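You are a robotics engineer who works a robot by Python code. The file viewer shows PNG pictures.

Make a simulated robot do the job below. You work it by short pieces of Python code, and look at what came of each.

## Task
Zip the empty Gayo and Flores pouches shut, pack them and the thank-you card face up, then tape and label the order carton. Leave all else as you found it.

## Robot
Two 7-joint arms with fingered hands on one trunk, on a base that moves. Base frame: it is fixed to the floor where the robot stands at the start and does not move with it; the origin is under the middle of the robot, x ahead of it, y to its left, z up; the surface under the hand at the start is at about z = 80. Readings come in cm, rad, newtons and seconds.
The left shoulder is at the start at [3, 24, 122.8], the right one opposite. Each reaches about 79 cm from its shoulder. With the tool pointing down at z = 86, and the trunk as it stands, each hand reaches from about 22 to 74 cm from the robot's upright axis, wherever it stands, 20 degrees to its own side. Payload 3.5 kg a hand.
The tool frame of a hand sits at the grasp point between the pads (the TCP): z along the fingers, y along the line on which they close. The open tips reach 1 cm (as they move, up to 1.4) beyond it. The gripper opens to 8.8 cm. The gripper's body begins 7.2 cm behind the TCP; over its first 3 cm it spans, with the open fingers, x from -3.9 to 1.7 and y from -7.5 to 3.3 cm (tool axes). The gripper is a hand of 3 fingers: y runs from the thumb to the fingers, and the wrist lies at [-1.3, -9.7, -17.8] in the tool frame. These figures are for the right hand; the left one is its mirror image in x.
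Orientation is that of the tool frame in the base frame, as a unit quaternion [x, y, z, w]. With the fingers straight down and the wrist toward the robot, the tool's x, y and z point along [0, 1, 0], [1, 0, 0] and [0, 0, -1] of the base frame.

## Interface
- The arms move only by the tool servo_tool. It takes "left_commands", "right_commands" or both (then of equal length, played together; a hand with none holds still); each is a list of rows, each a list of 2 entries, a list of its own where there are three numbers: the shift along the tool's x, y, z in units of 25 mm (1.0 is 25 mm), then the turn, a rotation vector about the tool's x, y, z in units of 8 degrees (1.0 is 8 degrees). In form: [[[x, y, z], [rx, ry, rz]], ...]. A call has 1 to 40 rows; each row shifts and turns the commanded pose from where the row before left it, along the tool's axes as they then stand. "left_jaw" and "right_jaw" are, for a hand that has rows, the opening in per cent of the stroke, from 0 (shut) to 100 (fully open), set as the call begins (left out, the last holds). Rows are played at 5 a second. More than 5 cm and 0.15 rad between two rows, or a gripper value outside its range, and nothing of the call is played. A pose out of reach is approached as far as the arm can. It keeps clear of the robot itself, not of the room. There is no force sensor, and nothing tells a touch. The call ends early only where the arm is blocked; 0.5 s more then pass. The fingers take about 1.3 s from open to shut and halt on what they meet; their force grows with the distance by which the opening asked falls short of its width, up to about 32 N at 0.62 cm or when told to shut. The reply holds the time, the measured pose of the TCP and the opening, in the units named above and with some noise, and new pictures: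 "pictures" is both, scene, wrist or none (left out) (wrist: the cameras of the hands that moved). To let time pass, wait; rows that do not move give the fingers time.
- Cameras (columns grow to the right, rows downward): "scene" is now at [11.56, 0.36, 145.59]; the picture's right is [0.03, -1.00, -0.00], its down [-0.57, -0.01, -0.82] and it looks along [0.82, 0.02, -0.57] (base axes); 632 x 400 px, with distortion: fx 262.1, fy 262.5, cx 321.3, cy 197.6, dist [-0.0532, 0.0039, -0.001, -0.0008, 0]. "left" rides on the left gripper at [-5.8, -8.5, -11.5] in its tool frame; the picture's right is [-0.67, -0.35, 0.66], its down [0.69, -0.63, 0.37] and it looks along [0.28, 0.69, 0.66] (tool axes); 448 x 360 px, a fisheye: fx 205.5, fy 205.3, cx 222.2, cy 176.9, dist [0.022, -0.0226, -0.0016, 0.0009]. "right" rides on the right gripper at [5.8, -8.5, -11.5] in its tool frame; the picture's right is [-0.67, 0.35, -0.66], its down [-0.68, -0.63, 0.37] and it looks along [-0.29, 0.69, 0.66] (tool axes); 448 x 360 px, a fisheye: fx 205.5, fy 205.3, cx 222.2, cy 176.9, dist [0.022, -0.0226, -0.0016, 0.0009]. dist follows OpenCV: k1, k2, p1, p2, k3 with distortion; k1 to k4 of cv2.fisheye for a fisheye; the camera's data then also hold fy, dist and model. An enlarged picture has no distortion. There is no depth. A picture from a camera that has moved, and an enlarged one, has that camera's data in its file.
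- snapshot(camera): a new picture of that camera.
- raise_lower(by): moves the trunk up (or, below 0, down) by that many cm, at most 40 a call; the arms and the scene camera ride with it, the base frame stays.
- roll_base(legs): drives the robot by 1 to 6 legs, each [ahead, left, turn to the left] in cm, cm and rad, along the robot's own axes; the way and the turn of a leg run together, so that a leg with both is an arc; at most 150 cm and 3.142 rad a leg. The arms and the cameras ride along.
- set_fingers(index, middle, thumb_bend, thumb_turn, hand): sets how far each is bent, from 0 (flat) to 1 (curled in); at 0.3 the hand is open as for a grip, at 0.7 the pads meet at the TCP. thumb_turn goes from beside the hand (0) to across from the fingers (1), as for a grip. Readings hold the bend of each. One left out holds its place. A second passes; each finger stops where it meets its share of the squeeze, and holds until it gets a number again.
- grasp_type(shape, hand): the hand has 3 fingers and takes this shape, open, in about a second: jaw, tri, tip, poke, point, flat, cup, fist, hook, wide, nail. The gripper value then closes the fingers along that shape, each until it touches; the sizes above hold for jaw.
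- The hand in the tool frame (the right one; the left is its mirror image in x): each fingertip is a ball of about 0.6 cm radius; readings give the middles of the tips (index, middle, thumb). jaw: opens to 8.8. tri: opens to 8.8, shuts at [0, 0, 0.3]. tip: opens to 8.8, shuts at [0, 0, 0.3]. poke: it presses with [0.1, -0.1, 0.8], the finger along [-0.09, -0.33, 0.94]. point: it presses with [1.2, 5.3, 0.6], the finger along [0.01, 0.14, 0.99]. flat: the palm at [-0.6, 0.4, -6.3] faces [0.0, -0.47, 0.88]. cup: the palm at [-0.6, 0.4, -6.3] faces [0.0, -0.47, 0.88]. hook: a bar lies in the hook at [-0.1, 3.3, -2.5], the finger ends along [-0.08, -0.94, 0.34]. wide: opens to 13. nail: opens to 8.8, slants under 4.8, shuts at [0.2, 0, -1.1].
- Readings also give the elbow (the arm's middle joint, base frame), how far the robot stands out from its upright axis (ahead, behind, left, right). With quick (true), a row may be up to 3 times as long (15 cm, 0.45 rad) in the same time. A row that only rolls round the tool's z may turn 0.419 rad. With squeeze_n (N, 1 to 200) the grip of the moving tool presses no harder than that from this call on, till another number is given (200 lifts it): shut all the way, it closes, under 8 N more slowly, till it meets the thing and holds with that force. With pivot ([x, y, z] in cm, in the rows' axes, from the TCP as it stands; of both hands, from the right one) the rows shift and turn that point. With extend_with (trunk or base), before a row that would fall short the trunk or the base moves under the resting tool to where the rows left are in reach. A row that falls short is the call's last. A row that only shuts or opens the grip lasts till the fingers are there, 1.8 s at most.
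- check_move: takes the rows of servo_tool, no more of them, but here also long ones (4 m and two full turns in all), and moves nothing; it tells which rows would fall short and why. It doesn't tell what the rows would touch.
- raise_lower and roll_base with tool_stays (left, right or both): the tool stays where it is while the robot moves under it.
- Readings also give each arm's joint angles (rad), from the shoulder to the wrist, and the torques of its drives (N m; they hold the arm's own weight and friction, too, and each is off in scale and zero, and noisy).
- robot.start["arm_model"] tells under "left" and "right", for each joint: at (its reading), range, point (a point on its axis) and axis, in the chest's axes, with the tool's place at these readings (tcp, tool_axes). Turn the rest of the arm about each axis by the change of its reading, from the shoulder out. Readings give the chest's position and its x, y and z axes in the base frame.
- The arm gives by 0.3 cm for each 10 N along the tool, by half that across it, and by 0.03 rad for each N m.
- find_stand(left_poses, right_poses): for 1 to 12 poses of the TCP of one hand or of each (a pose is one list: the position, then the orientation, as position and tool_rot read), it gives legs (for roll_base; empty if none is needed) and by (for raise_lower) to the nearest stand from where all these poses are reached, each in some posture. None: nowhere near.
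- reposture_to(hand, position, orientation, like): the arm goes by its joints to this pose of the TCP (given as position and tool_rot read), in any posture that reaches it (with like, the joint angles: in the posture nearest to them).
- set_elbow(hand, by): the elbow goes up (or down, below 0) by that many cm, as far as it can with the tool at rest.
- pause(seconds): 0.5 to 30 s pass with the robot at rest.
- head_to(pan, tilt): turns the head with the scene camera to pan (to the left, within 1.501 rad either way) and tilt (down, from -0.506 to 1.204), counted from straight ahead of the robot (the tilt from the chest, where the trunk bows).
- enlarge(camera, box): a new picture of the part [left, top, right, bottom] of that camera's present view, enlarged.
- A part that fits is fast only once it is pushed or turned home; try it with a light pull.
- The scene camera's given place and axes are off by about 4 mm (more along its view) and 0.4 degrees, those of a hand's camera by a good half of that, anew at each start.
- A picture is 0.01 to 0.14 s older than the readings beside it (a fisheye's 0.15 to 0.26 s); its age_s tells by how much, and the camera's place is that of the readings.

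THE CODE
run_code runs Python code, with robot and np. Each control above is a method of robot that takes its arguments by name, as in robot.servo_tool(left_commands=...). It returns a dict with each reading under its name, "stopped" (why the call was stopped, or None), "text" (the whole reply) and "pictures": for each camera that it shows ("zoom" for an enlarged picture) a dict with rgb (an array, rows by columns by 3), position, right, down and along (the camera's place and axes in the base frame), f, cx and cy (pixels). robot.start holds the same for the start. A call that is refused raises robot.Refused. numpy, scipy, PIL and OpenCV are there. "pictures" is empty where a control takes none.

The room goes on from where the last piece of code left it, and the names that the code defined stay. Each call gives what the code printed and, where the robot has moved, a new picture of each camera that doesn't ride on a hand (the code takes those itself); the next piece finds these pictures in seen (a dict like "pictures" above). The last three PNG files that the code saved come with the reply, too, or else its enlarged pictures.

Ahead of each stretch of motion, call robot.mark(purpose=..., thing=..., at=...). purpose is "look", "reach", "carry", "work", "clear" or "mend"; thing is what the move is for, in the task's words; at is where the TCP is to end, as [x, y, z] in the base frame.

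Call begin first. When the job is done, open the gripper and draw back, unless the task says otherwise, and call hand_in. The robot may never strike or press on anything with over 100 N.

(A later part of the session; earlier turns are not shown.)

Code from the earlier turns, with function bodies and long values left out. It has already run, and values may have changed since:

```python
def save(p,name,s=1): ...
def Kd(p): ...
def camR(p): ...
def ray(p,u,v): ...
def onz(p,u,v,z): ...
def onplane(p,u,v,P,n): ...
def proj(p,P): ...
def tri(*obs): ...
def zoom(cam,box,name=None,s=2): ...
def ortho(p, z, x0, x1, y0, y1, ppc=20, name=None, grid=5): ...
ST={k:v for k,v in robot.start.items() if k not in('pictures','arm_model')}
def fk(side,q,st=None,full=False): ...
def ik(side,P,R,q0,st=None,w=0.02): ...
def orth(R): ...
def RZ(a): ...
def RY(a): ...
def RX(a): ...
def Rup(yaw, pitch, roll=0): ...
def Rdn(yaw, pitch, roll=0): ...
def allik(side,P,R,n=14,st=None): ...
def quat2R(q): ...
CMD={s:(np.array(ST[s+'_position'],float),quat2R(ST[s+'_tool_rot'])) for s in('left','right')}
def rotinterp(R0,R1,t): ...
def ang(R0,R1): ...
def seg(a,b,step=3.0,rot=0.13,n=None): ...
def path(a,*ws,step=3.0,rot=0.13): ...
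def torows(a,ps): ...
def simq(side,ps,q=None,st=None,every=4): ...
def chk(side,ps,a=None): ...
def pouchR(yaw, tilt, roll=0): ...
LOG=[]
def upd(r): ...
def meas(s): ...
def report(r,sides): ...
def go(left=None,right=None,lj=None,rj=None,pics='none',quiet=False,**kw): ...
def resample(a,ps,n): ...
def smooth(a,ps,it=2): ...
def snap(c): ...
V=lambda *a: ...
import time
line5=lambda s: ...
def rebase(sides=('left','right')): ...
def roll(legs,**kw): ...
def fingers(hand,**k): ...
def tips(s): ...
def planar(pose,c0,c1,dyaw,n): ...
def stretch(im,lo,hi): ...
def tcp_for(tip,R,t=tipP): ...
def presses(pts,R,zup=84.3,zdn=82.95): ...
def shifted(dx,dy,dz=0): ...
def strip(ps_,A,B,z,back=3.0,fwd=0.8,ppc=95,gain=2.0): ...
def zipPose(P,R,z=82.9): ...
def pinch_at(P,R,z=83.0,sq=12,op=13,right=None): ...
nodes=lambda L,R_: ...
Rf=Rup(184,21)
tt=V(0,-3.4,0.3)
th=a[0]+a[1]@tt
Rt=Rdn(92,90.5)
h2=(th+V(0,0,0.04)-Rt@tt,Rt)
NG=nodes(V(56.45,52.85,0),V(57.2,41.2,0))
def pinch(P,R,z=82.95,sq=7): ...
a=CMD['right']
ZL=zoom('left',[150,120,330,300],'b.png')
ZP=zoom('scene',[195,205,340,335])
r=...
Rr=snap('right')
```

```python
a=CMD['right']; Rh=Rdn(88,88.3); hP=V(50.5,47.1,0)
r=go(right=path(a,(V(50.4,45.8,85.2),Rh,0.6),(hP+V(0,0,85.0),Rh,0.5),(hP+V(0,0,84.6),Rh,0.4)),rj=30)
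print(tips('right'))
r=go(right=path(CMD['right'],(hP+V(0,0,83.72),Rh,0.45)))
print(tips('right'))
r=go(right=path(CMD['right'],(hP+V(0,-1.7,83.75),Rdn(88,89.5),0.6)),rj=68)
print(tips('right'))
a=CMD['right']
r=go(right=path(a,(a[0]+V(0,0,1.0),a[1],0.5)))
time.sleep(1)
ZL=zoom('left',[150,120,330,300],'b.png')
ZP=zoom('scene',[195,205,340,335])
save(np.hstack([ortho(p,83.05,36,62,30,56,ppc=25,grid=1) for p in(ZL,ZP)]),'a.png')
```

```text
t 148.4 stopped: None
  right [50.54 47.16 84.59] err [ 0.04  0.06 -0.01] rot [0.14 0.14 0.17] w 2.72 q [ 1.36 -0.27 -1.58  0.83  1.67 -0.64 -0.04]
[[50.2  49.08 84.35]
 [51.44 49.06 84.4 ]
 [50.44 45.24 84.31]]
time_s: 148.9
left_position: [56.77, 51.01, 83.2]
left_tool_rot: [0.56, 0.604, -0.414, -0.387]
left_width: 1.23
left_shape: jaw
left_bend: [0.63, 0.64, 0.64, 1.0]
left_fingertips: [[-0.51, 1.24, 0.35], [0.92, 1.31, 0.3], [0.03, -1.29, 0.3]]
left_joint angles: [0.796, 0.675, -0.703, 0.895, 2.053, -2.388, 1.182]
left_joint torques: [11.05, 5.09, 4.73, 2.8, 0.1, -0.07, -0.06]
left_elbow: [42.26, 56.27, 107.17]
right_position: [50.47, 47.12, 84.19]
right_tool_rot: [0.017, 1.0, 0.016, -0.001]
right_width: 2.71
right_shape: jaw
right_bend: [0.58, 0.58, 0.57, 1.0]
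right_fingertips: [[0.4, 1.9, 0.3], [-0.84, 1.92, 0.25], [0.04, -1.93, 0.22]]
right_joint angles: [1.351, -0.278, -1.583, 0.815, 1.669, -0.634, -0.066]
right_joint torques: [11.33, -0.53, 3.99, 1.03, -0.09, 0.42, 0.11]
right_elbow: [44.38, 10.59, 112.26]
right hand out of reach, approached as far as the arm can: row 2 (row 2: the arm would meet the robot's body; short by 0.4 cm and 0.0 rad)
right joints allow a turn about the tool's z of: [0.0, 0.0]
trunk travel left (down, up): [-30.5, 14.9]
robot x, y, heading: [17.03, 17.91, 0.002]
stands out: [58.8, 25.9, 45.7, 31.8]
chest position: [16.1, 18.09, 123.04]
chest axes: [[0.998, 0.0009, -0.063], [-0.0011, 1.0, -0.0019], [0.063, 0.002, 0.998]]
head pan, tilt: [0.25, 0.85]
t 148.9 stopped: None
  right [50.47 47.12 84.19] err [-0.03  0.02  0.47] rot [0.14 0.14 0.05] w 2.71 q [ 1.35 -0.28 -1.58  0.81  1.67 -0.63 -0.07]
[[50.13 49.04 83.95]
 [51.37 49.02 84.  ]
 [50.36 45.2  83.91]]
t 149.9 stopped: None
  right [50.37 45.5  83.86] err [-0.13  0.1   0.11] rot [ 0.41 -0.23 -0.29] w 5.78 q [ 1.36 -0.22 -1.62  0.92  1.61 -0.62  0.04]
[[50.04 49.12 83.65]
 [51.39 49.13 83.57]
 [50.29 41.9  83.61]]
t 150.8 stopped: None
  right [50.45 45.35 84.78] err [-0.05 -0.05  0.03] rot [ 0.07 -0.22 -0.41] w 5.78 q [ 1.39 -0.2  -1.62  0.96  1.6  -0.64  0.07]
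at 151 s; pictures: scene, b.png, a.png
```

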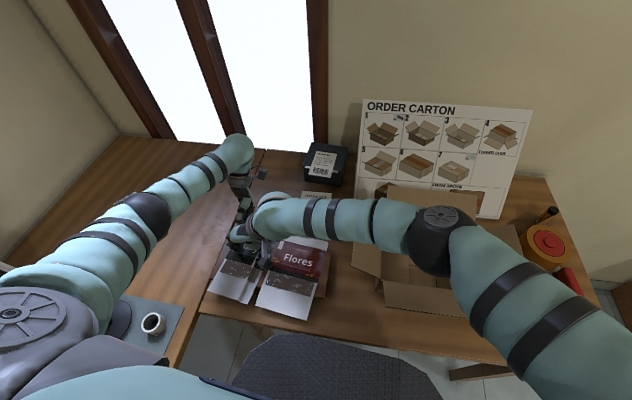

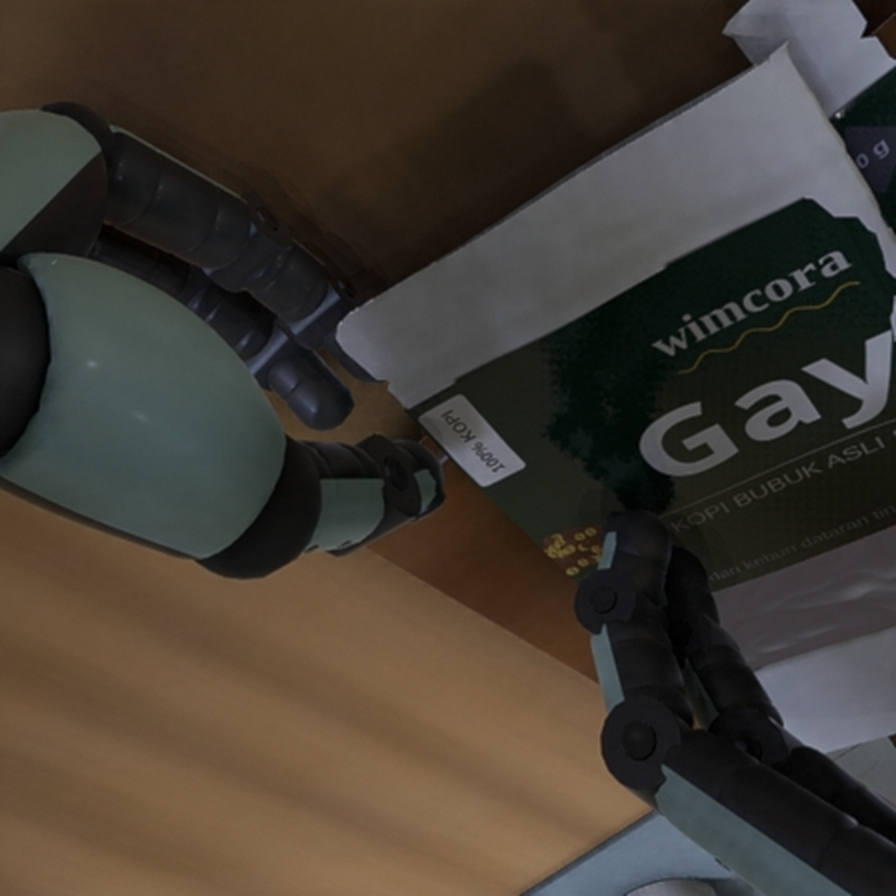

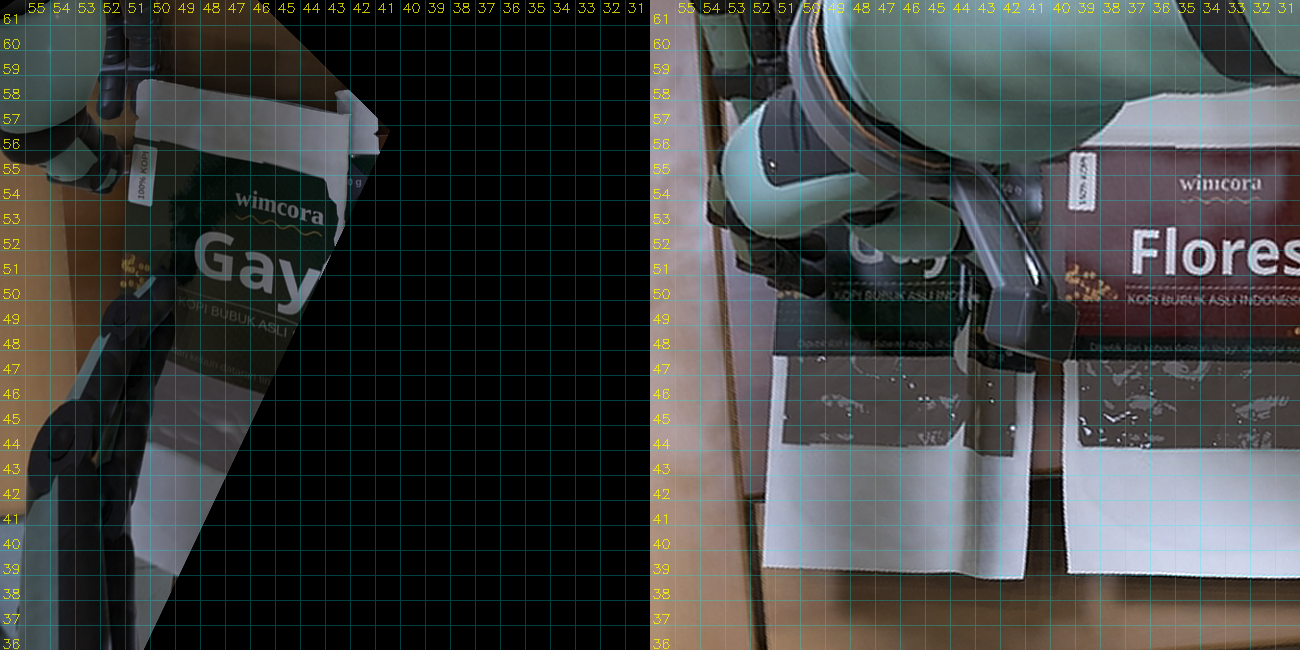

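```python
Zr=zoom('right',[110,130,300,300],'b.png')
ZL=zoom('left',[200,100,340,250],'c.png')
ZP=zoom('scene',[195,205,340,335])
save(np.hstack([ortho(p,83.05,36,62,34,56,ppc=25,grid=1) for p in(Zr,ZP)]),'a.png')
```

```text
at 151 s; pictures: b.png, c.png, a.png
```

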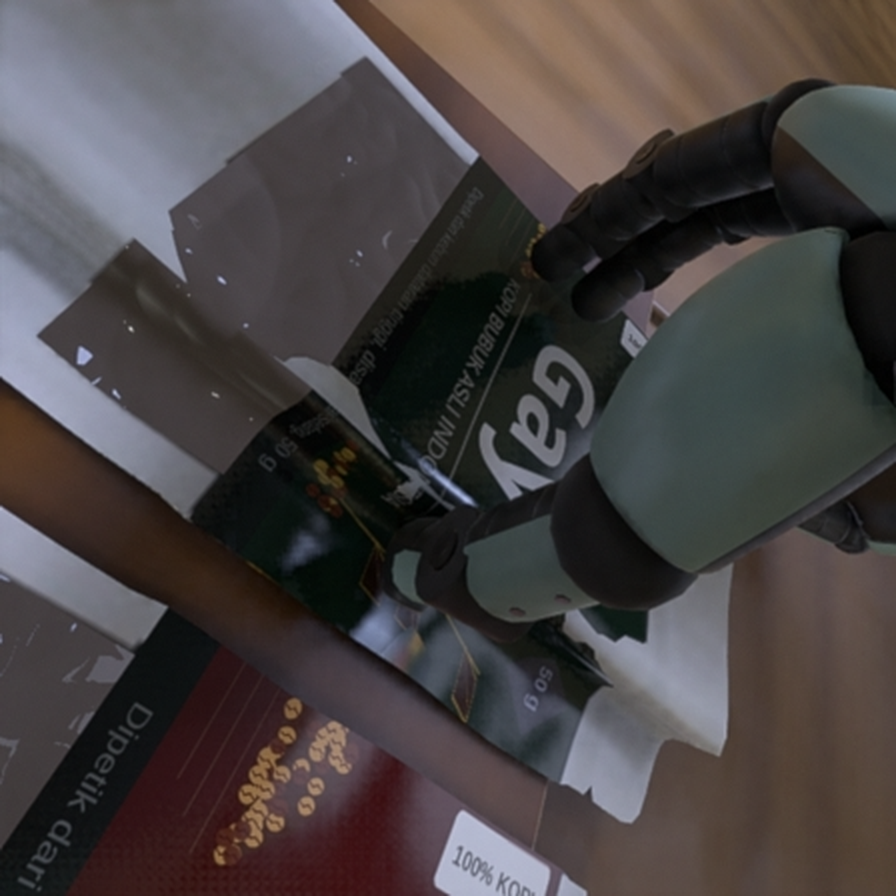

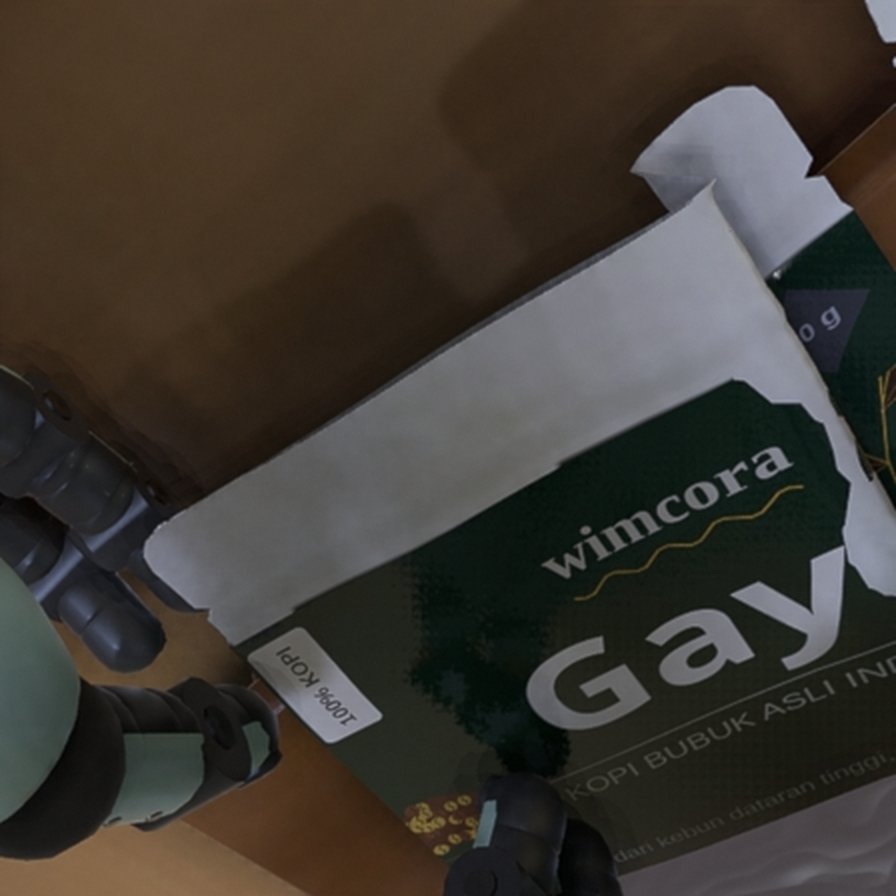

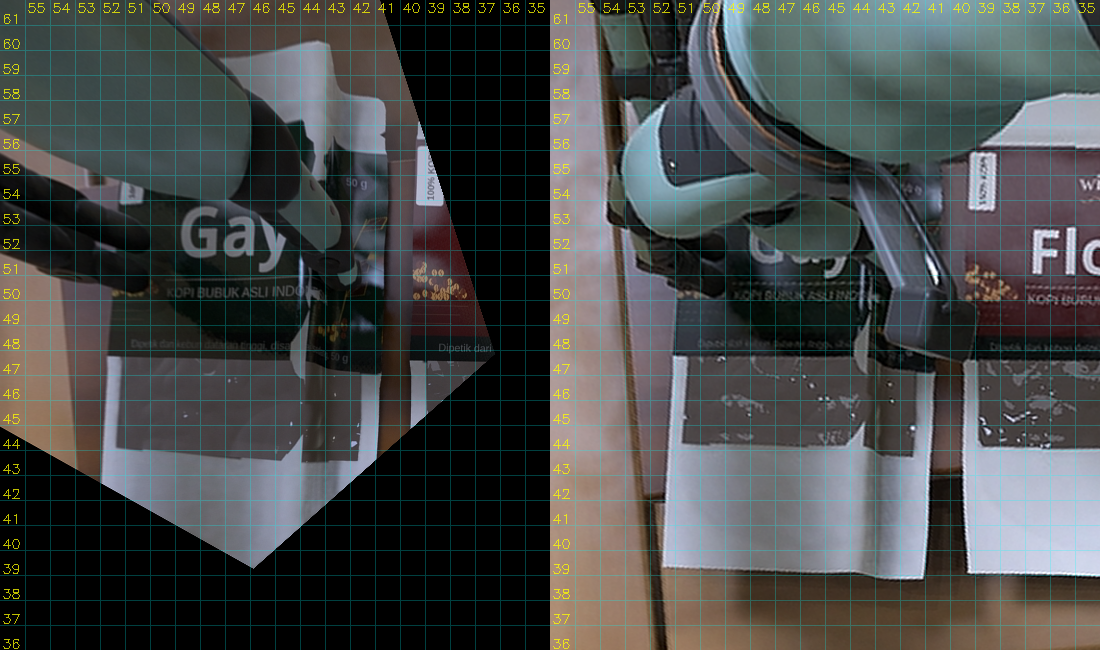

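```python
a=CMD['right']; Rh=Rdn(88,89.7); hP=V(51.2,44.55,0)
r=go(right=path(a,(hP+V(0,0,85.0),Rh,0.4)),rj=48)
r=go(right=path(CMD['right'],(hP+V(0,0,83.72),Rh,0.45)))
print(tips('right'),ST['right_bend'])
r=fingers('right',index=0.3,middle=0.3)
print(tips('right'))
Zr=zoom('right',[110,130,300,300],'c.png')
a=CMD['right']
r=go(right=path(a,(a[0]+V(0,0,1.0),a[1],0.5)))
time.sleep(1)
ZL=zoom('left',[150,110,340,300],'b.png')
ZP=zoom('scene',[195,205,340,335])
save(np.hstack([ortho(p,83.05,36,62,30,56,ppc=25,grid=1) for p in(ZL,ZP)]),'a.png')
```

```text
t 151.9 stopped: None
  right [51.22 44.48 85.03] err [ 0.02 -0.07  0.03] rot [-0.07 -0.11 -0.29] w 3.78 q [ 1.39 -0.17 -1.61  0.98  1.61 -0.65  0.07]
t 153.0 stopped: None
  right [51.13 44.53 84.15] err [-0.07 -0.02  0.43] rot [-0.07 -0.22 -0.29] w 4.12 q [ 1.36 -0.19 -1.61  0.94  1.62 -0.64  0.03]
[[50.72 47.12 83.76]
 [52.12 47.18 83.85]
 [51.04 41.78 83.78]] [0.51, 0.51, 0.51, 1.0]
t 154.1 None [-0.1   0.02  0.08] [[0.5, 4.84, 0.28], [-0.96, 4.92, 0.31], [-0.01, -2.72, 0.26]] [0.31, 0.3, 0.48, 1.0]
[[50.8  49.43 83.55]
 [52.26 49.45 83.52]
 [51.   41.85 83.52]]
t 155.2 stopped: None
  right [51.28 44.53 84.79] err [ 0.08 -0.02  0.07] rot [-0.07 -0.22 -0.29] w 6.0 q [ 1.38 -0.17 -1.61  0.97  1.6  -0.65  0.07]
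at 155 s; pictures: scene, c.png, b.png, a.png
```

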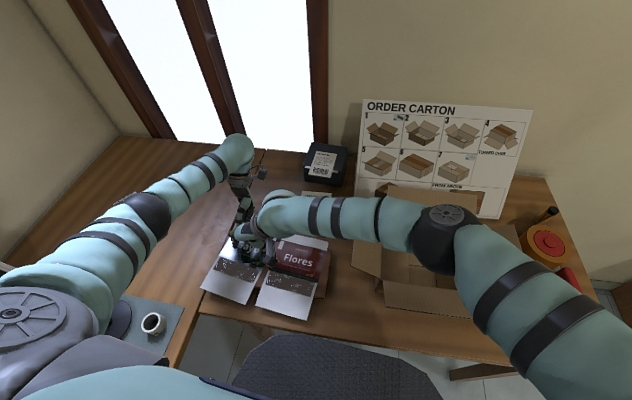

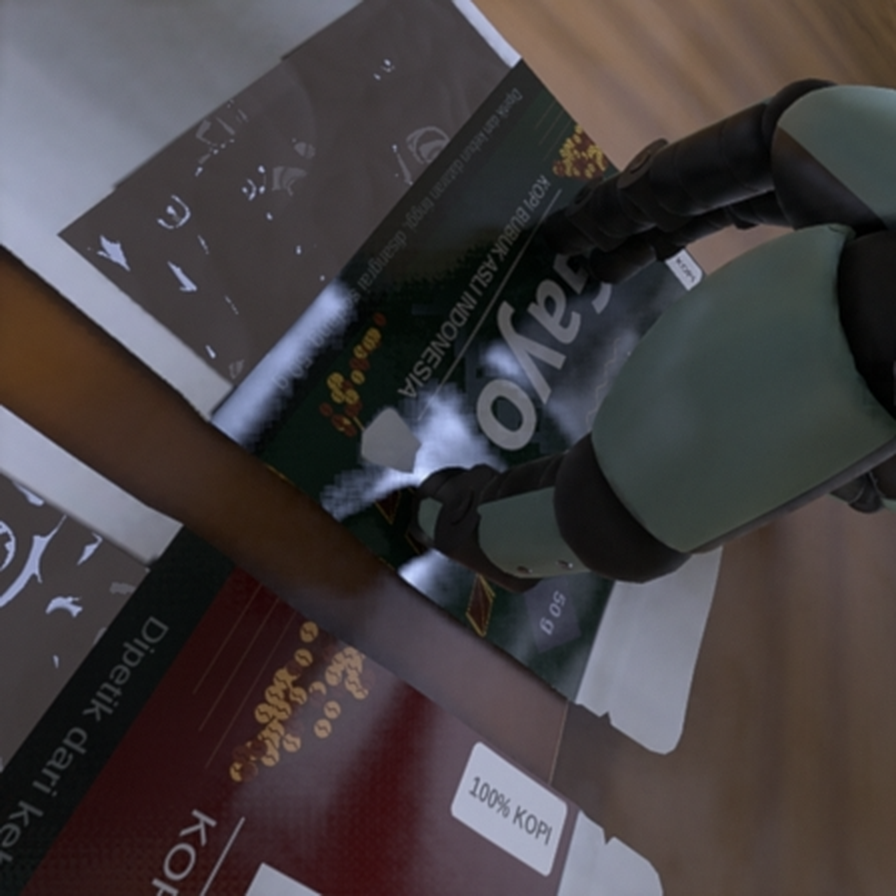

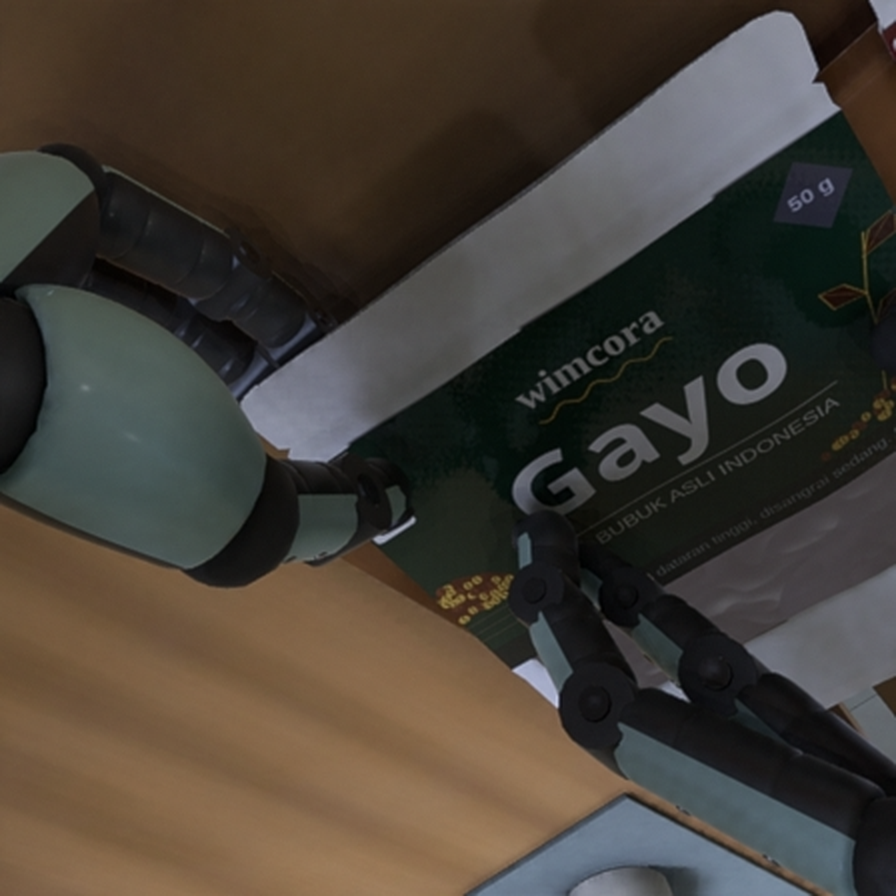

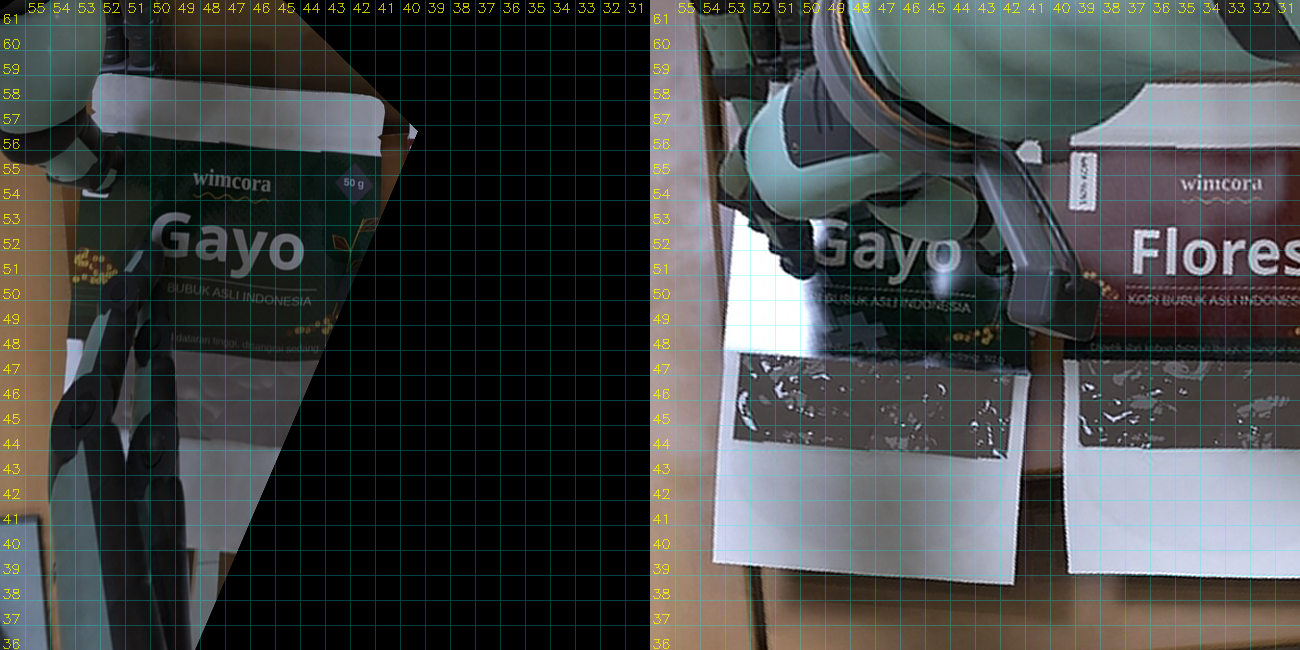

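```python
robot.mark(purpose='work',thing='Gayo pouch zip',at=[56.7,42.8,83.1])
NG=nodes(V(57.25,52.8,0),V(56.3,41.1,0)); Rf=Rup(178,21)
hP=V(50.6,44.95,0)
psR=path(CMD['right'],(hP+V(0,0,84.5),Rh,0.5),(hP+V(0,0,83.72),Rh,0.4))
r=go(right=psR,left=path(CMD['left'],zipPose(NG[0]+V(0,0.15,0),Rf,82.95),step=0.4))
print(tips('right'))
pinch(NG[0]+V(0,0.15,0),Rf); print(ST['right_width'])
go(left=path(CMD['left'],zipPose(NG[1],Rf,82.95),step=0.9),quiet=True)
print(tips('right'))
ZL=zoom('left',[150,110,340,300],'b.png')
save(ortho(ZL,83.05,48,62,38,56,ppc=40,grid=1),'a.png')
```

```text
t 156.5 stopped: None
  left [57.42 51.2  83.19] err [-0.   -0.02  0.12] rot [ 0.09  0.2  -0.02] w 1.23 q [ 0.83  0.64 -0.71  0.85  2.   -2.4   1.09]
  right [50.53 44.99 83.94] err [-0.07  0.04  0.22] rot [-0.3  -0.22 -0.18] w 5.99 q [ 1.36 -0.2  -1.62  0.94  1.6  -0.65  0.05]
[[50.22 49.85 83.66]
 [51.66 49.89 83.63]
 [50.57 42.28 83.77]]
158.8 [ 0.02 -0.02  0.12] [[-0.58, 0.3, 0.41], [1.07, 0.21, 0.38], [0.2, -0.58, 0.39]] 1.33
6.02
[[50.23 49.84 83.63]
 [51.67 49.89 83.6 ]
 [50.56 42.27 83.73]]
at 160 s; pictures: scene, b.png, a.png
```

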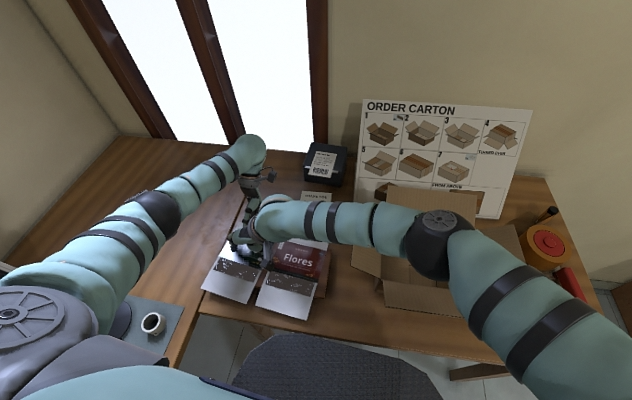

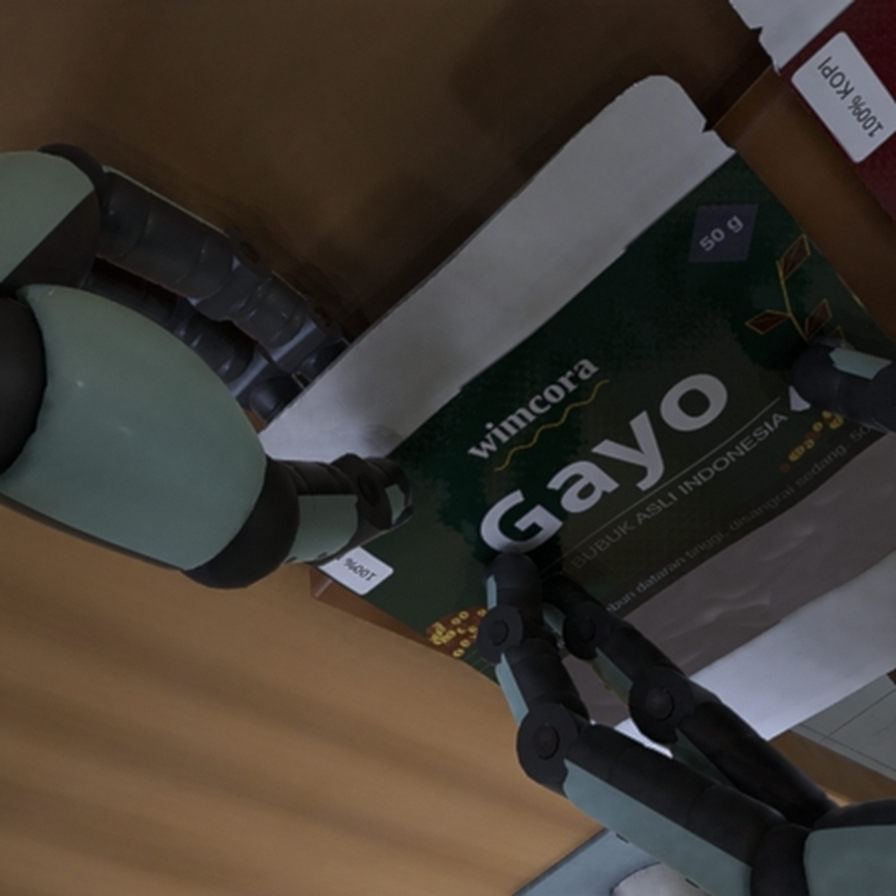

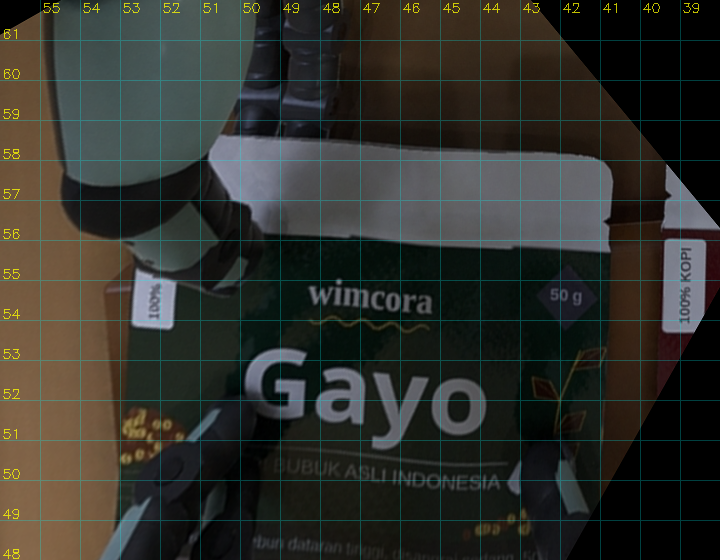

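```python
NG=nodes(V(56.9,52.75,0),V(56.3,40.85,0))
for k in (1,2): pinch(NG[k],Rf); print(ST['right_width'])
go(left=path(CMD['left'],zipPose(NG[3],Rf,82.95),step=0.9),quiet=True)
print(tips('right'))
ZL=zoom('left',[130,130,320,320],'b.png')
save(ortho(ZL,83.05,48,62,38,56,ppc=40,grid=1),'a.png')
```

```text
162.6 [-0.06 -0.07  0.21] [[-0.58, 0.18, 0.32], [1.02, 0.08, 0.36], [0.34, -0.8, 0.44]] 1.35
6.06
165.6 [-0.1  -0.03  0.11] [[-0.68, 0.37, 0.39], [1.1, 0.31, 0.48], [-0.02, -0.65, 0.41]] 1.54
6.06
[[50.22 49.85 83.63]
 [51.66 49.89 83.6 ]
 [50.55 42.27 83.71]]
at 167 s; pictures: scene, b.png, a.png
```

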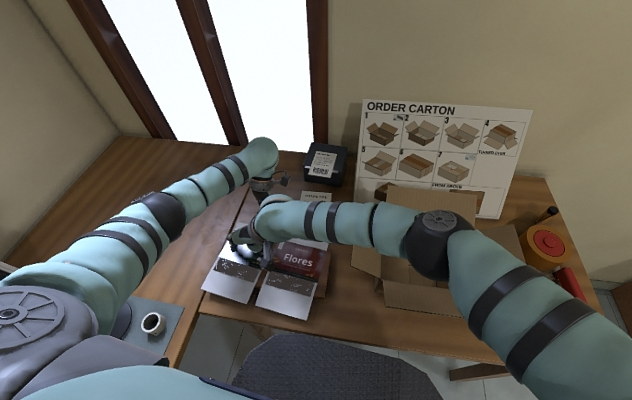

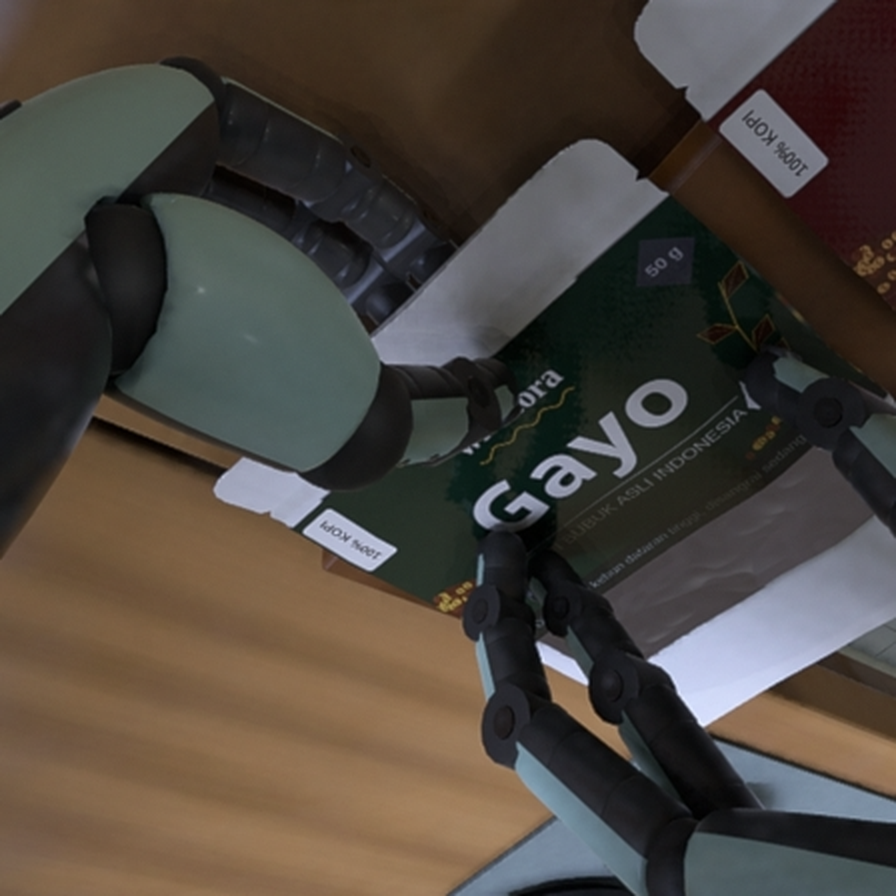

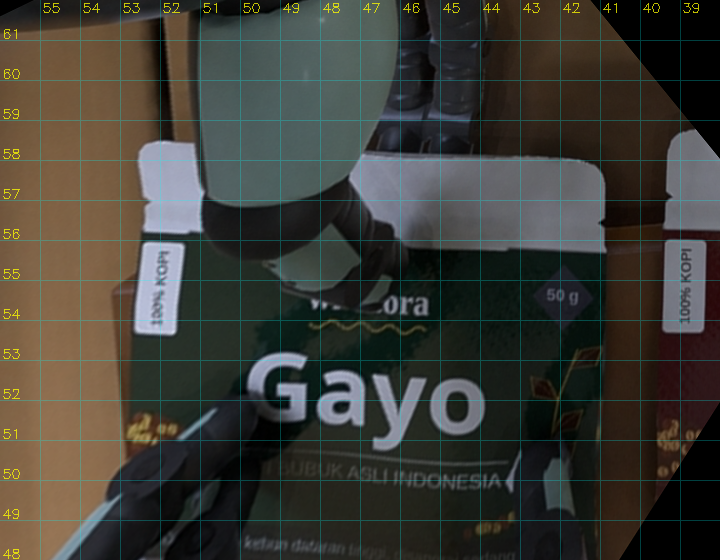

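```python
NG=nodes(V(56.8,52.55,0),V(56.25,40.9,0))
for k in (3,4): pinch(NG[k],Rf); print(ST['right_width'])
go(left=path(CMD['left'],zipPose(NG[5]-V(0,0.1,0),Rf,82.95),step=0.9),quiet=True)
ZL0=zoom('left',[130,130,320,320])
pinch(NG[5]-V(0,0.1,0),Rf)
ZL=zoom('left',[130,130,320,320],'b.png')
save(np.hstack([ortho(z_,83.05,48,62,36,56,ppc=32,grid=1) for z_ in(ZL0,ZL)]),'a.png')
```

```text
169.6 [ 0.05 -0.17  0.16] [[-0.6, 0.27, 0.25], [0.97, 0.02, 0.36], [-0.01, -0.78, 0.28]] 1.42
6.21
172.7 [-0.01 -0.15  0.09] [[-0.66, 0.24, 0.49], [0.94, 0.37, 0.52], [0.1, -0.74, 0.4]] 1.36
6.11
175.8 [ 0.02 -0.11  0.04] [[-0.55, 0.26, 0.41], [1.0, 0.02, 0.5], [0.0, -0.73, 0.42]] 1.21
at 176 s; pictures: scene, b.png, a.png
```

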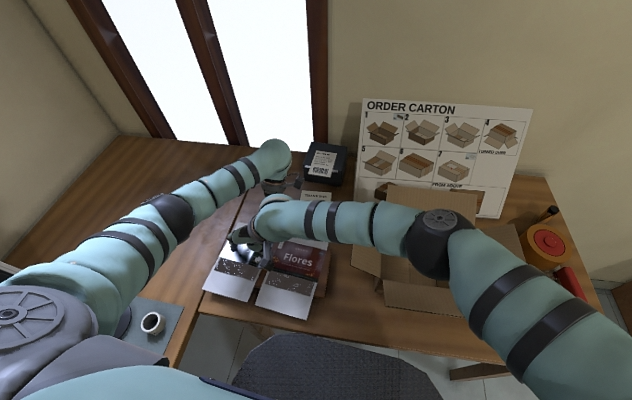

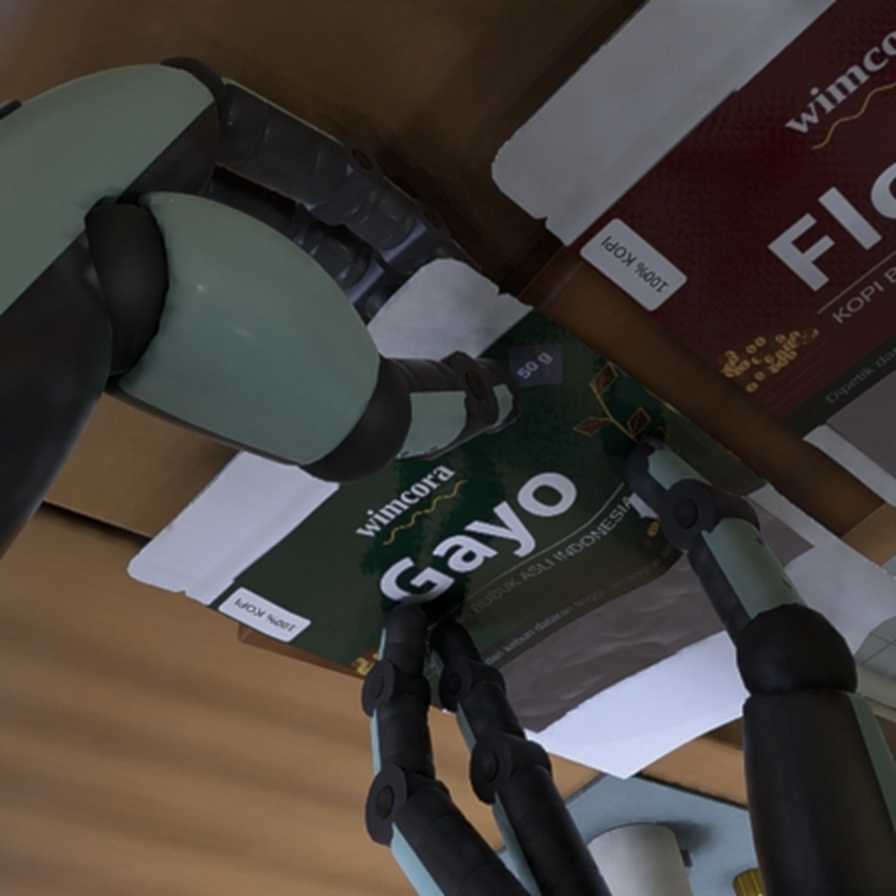

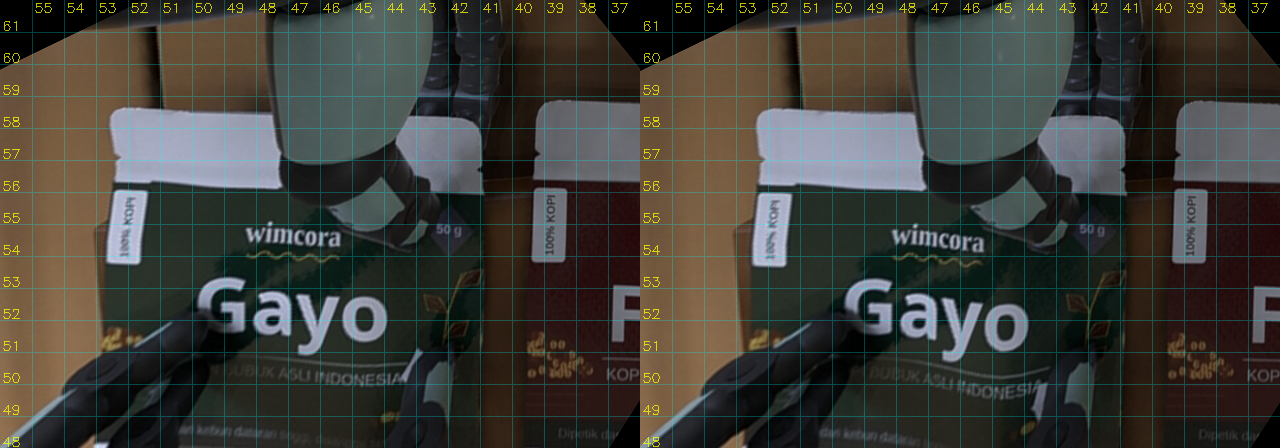

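```python
Zg=zoom('left',[150,215,215,280]); save(np.clip(Zg['rgb']*1.4,0,255).astype(np.uint8),'c.png')
robot.mark(purpose='reach',thing='Flores pouch',at=[51,32.2,83.7])
a=CMD['right']; hF=V(50.8,32.0,0); Rh=Rdn(88,89.7)
psR=smooth(a,path(a,(a[0]+V(0,0,1.2),Rh,0.6),(a[0]+V(0,-2,2.2),Rh,2),(hF+V(0,1,85.6),Rh,2.6),(hF+V(0,0,84.5),Rh,0.7)),1)+path((hF+V(0,0,84.5),Rh),(hF+V(0,0,83.68),Rh,0.42))
h1=psR[-1]
psR+=[h1]+planar(h1,V(57,39.3,0),V(57.15,39.45,0),5.0,4)
r=chk('right',psR)
r=go(right=psR)
print(tips('right'))
ZL=zoom('left',[200,100,380,280],'b.png')
ZP=zoom('scene',[240,215,345,335])
save(np.hstack([ortho(p,83.05,44,62,23,44,ppc=30,grid=1) for p in(ZL,ZP)]),'a.png')
```

```text
every row is in reach
right fingertips at the last pose, as now bent (base frame): [[50.8, 36.4, 83.5], [52.2, 36.6, 83.4], [51.8, 28.8, 83.5]]
t 179.9 stopped: None
  right [51.49 31.6  83.93] err [-0.12 -0.04  0.25] rot [ 0.28 -0.11 -0.25] w 6.01 q [ 1.32  0.26 -1.67  1.48  1.48 -0.59  0.06]
[[50.76 36.41 83.7 ]
 [52.15 36.8  83.63]
 [51.62 28.92 83.61]]
at 180 s; pictures: scene, c.png, b.png, a.png
```

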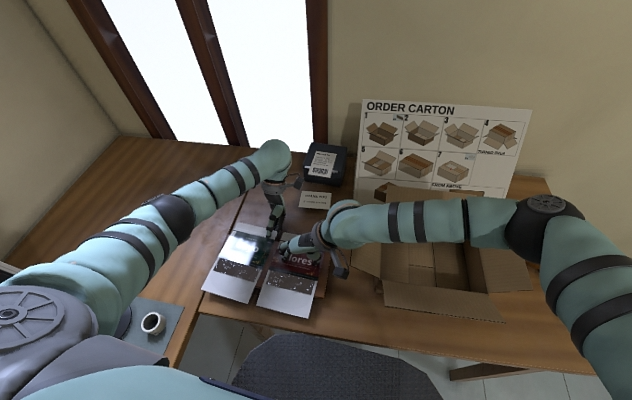

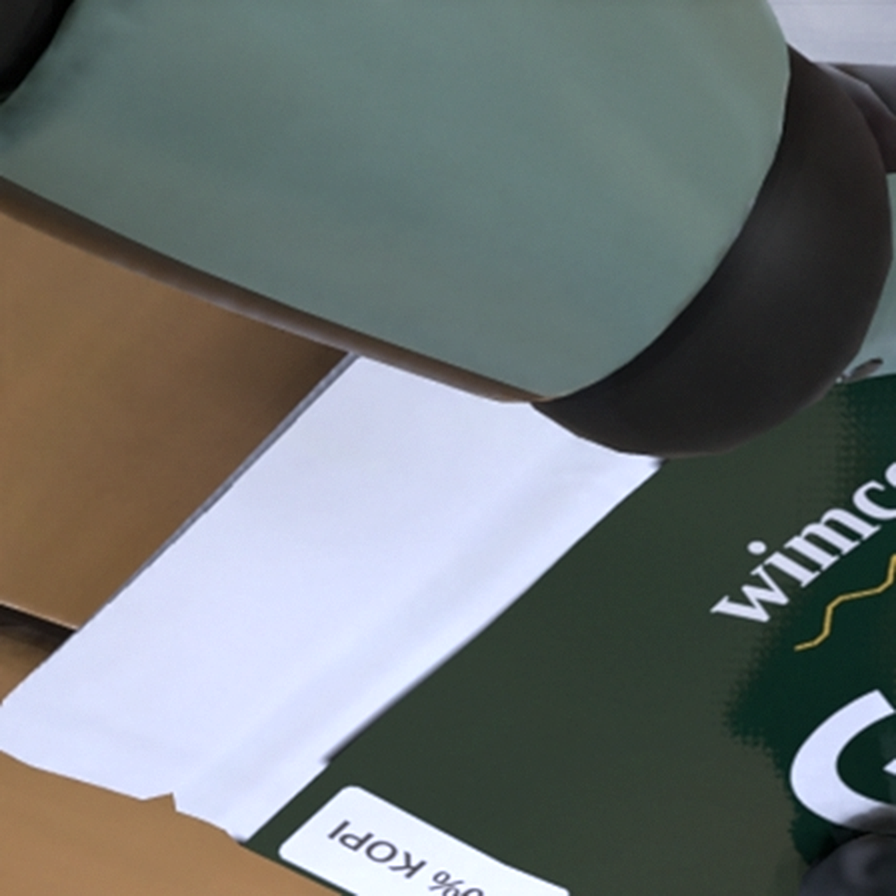

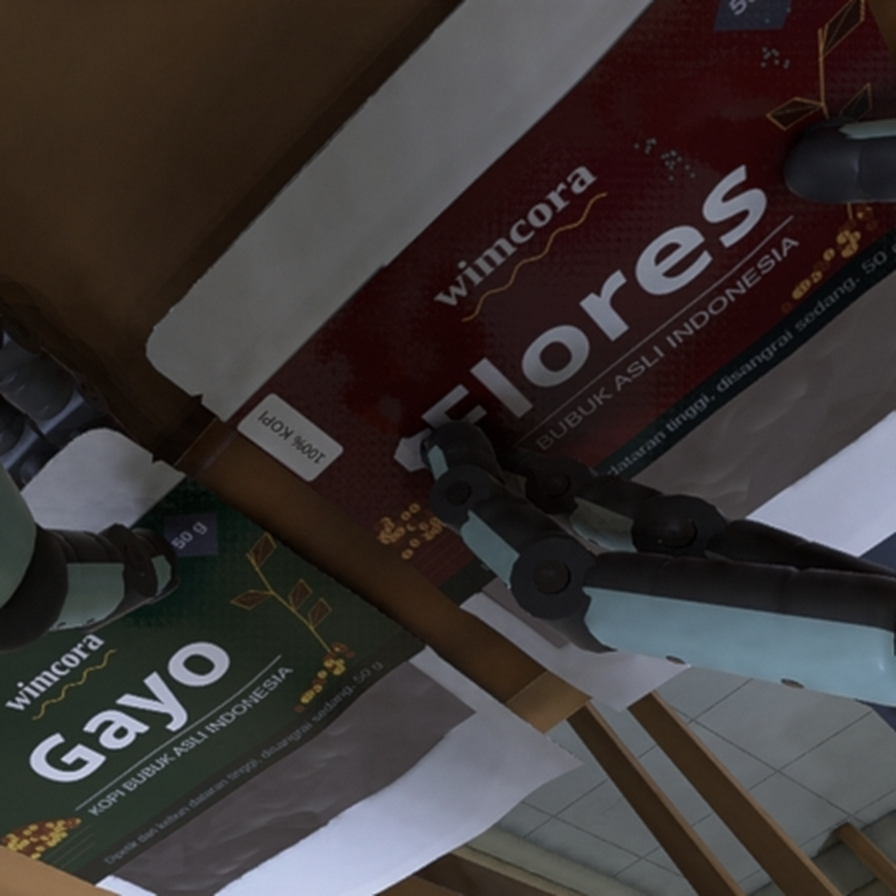

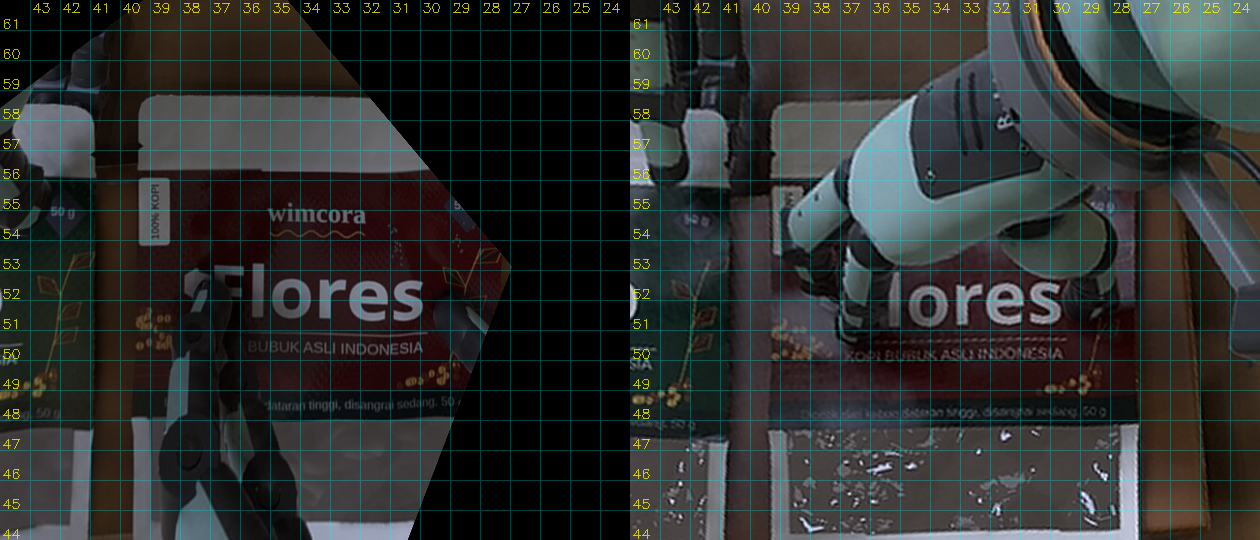

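```python
a=CMD['right']; h1=(a[0]+V(0,0,-0.06),a[1])
psR=[h1]+planar(h1,V(57,39.3,0),V(57.6,39.3,0),3.0,5)
Rf=Rup(190,21)
psL=path(CMD['left'],zipPose(V(57.3,37.6,0),Rf,82.95),step=0.9)
robot.mark(purpose='work',thing='Flores pouch zip',at=[57.9,29,83.1])
r=go(right=psR,left=psL)
print(tips('right'))
ZL=zoom('left',[150,110,340,300],'b.png')
ZP=zoom('scene',[240,215,345,335])
save(np.hstack([ortho(p,83.05,44,62,23,44,ppc=30,grid=1) for p in(ZL,ZP)]),'a.png')
```

```text
t 181.6 stopped: None
  left [57.59 37.44 83.24] err [-0.02 -0.16  0.17] rot [ 0.39 -0.03 -0.12] w 1.29 q [ 0.86  0.5  -0.79  0.96  2.1  -2.32  1.49]
  right [52.43 31.29 83.92] err [-0.19 -0.08  0.3 ] rot [ 0.03  0.22 -0.15] w 6.03 q [ 1.31  0.26 -1.65  1.43  1.64 -0.61 -0.14]
[[51.44 36.06 83.67]
 [52.81 36.52 83.6 ]
 [52.56 28.64 83.69]]
at 182 s; pictures: scene, b.png, a.png
```

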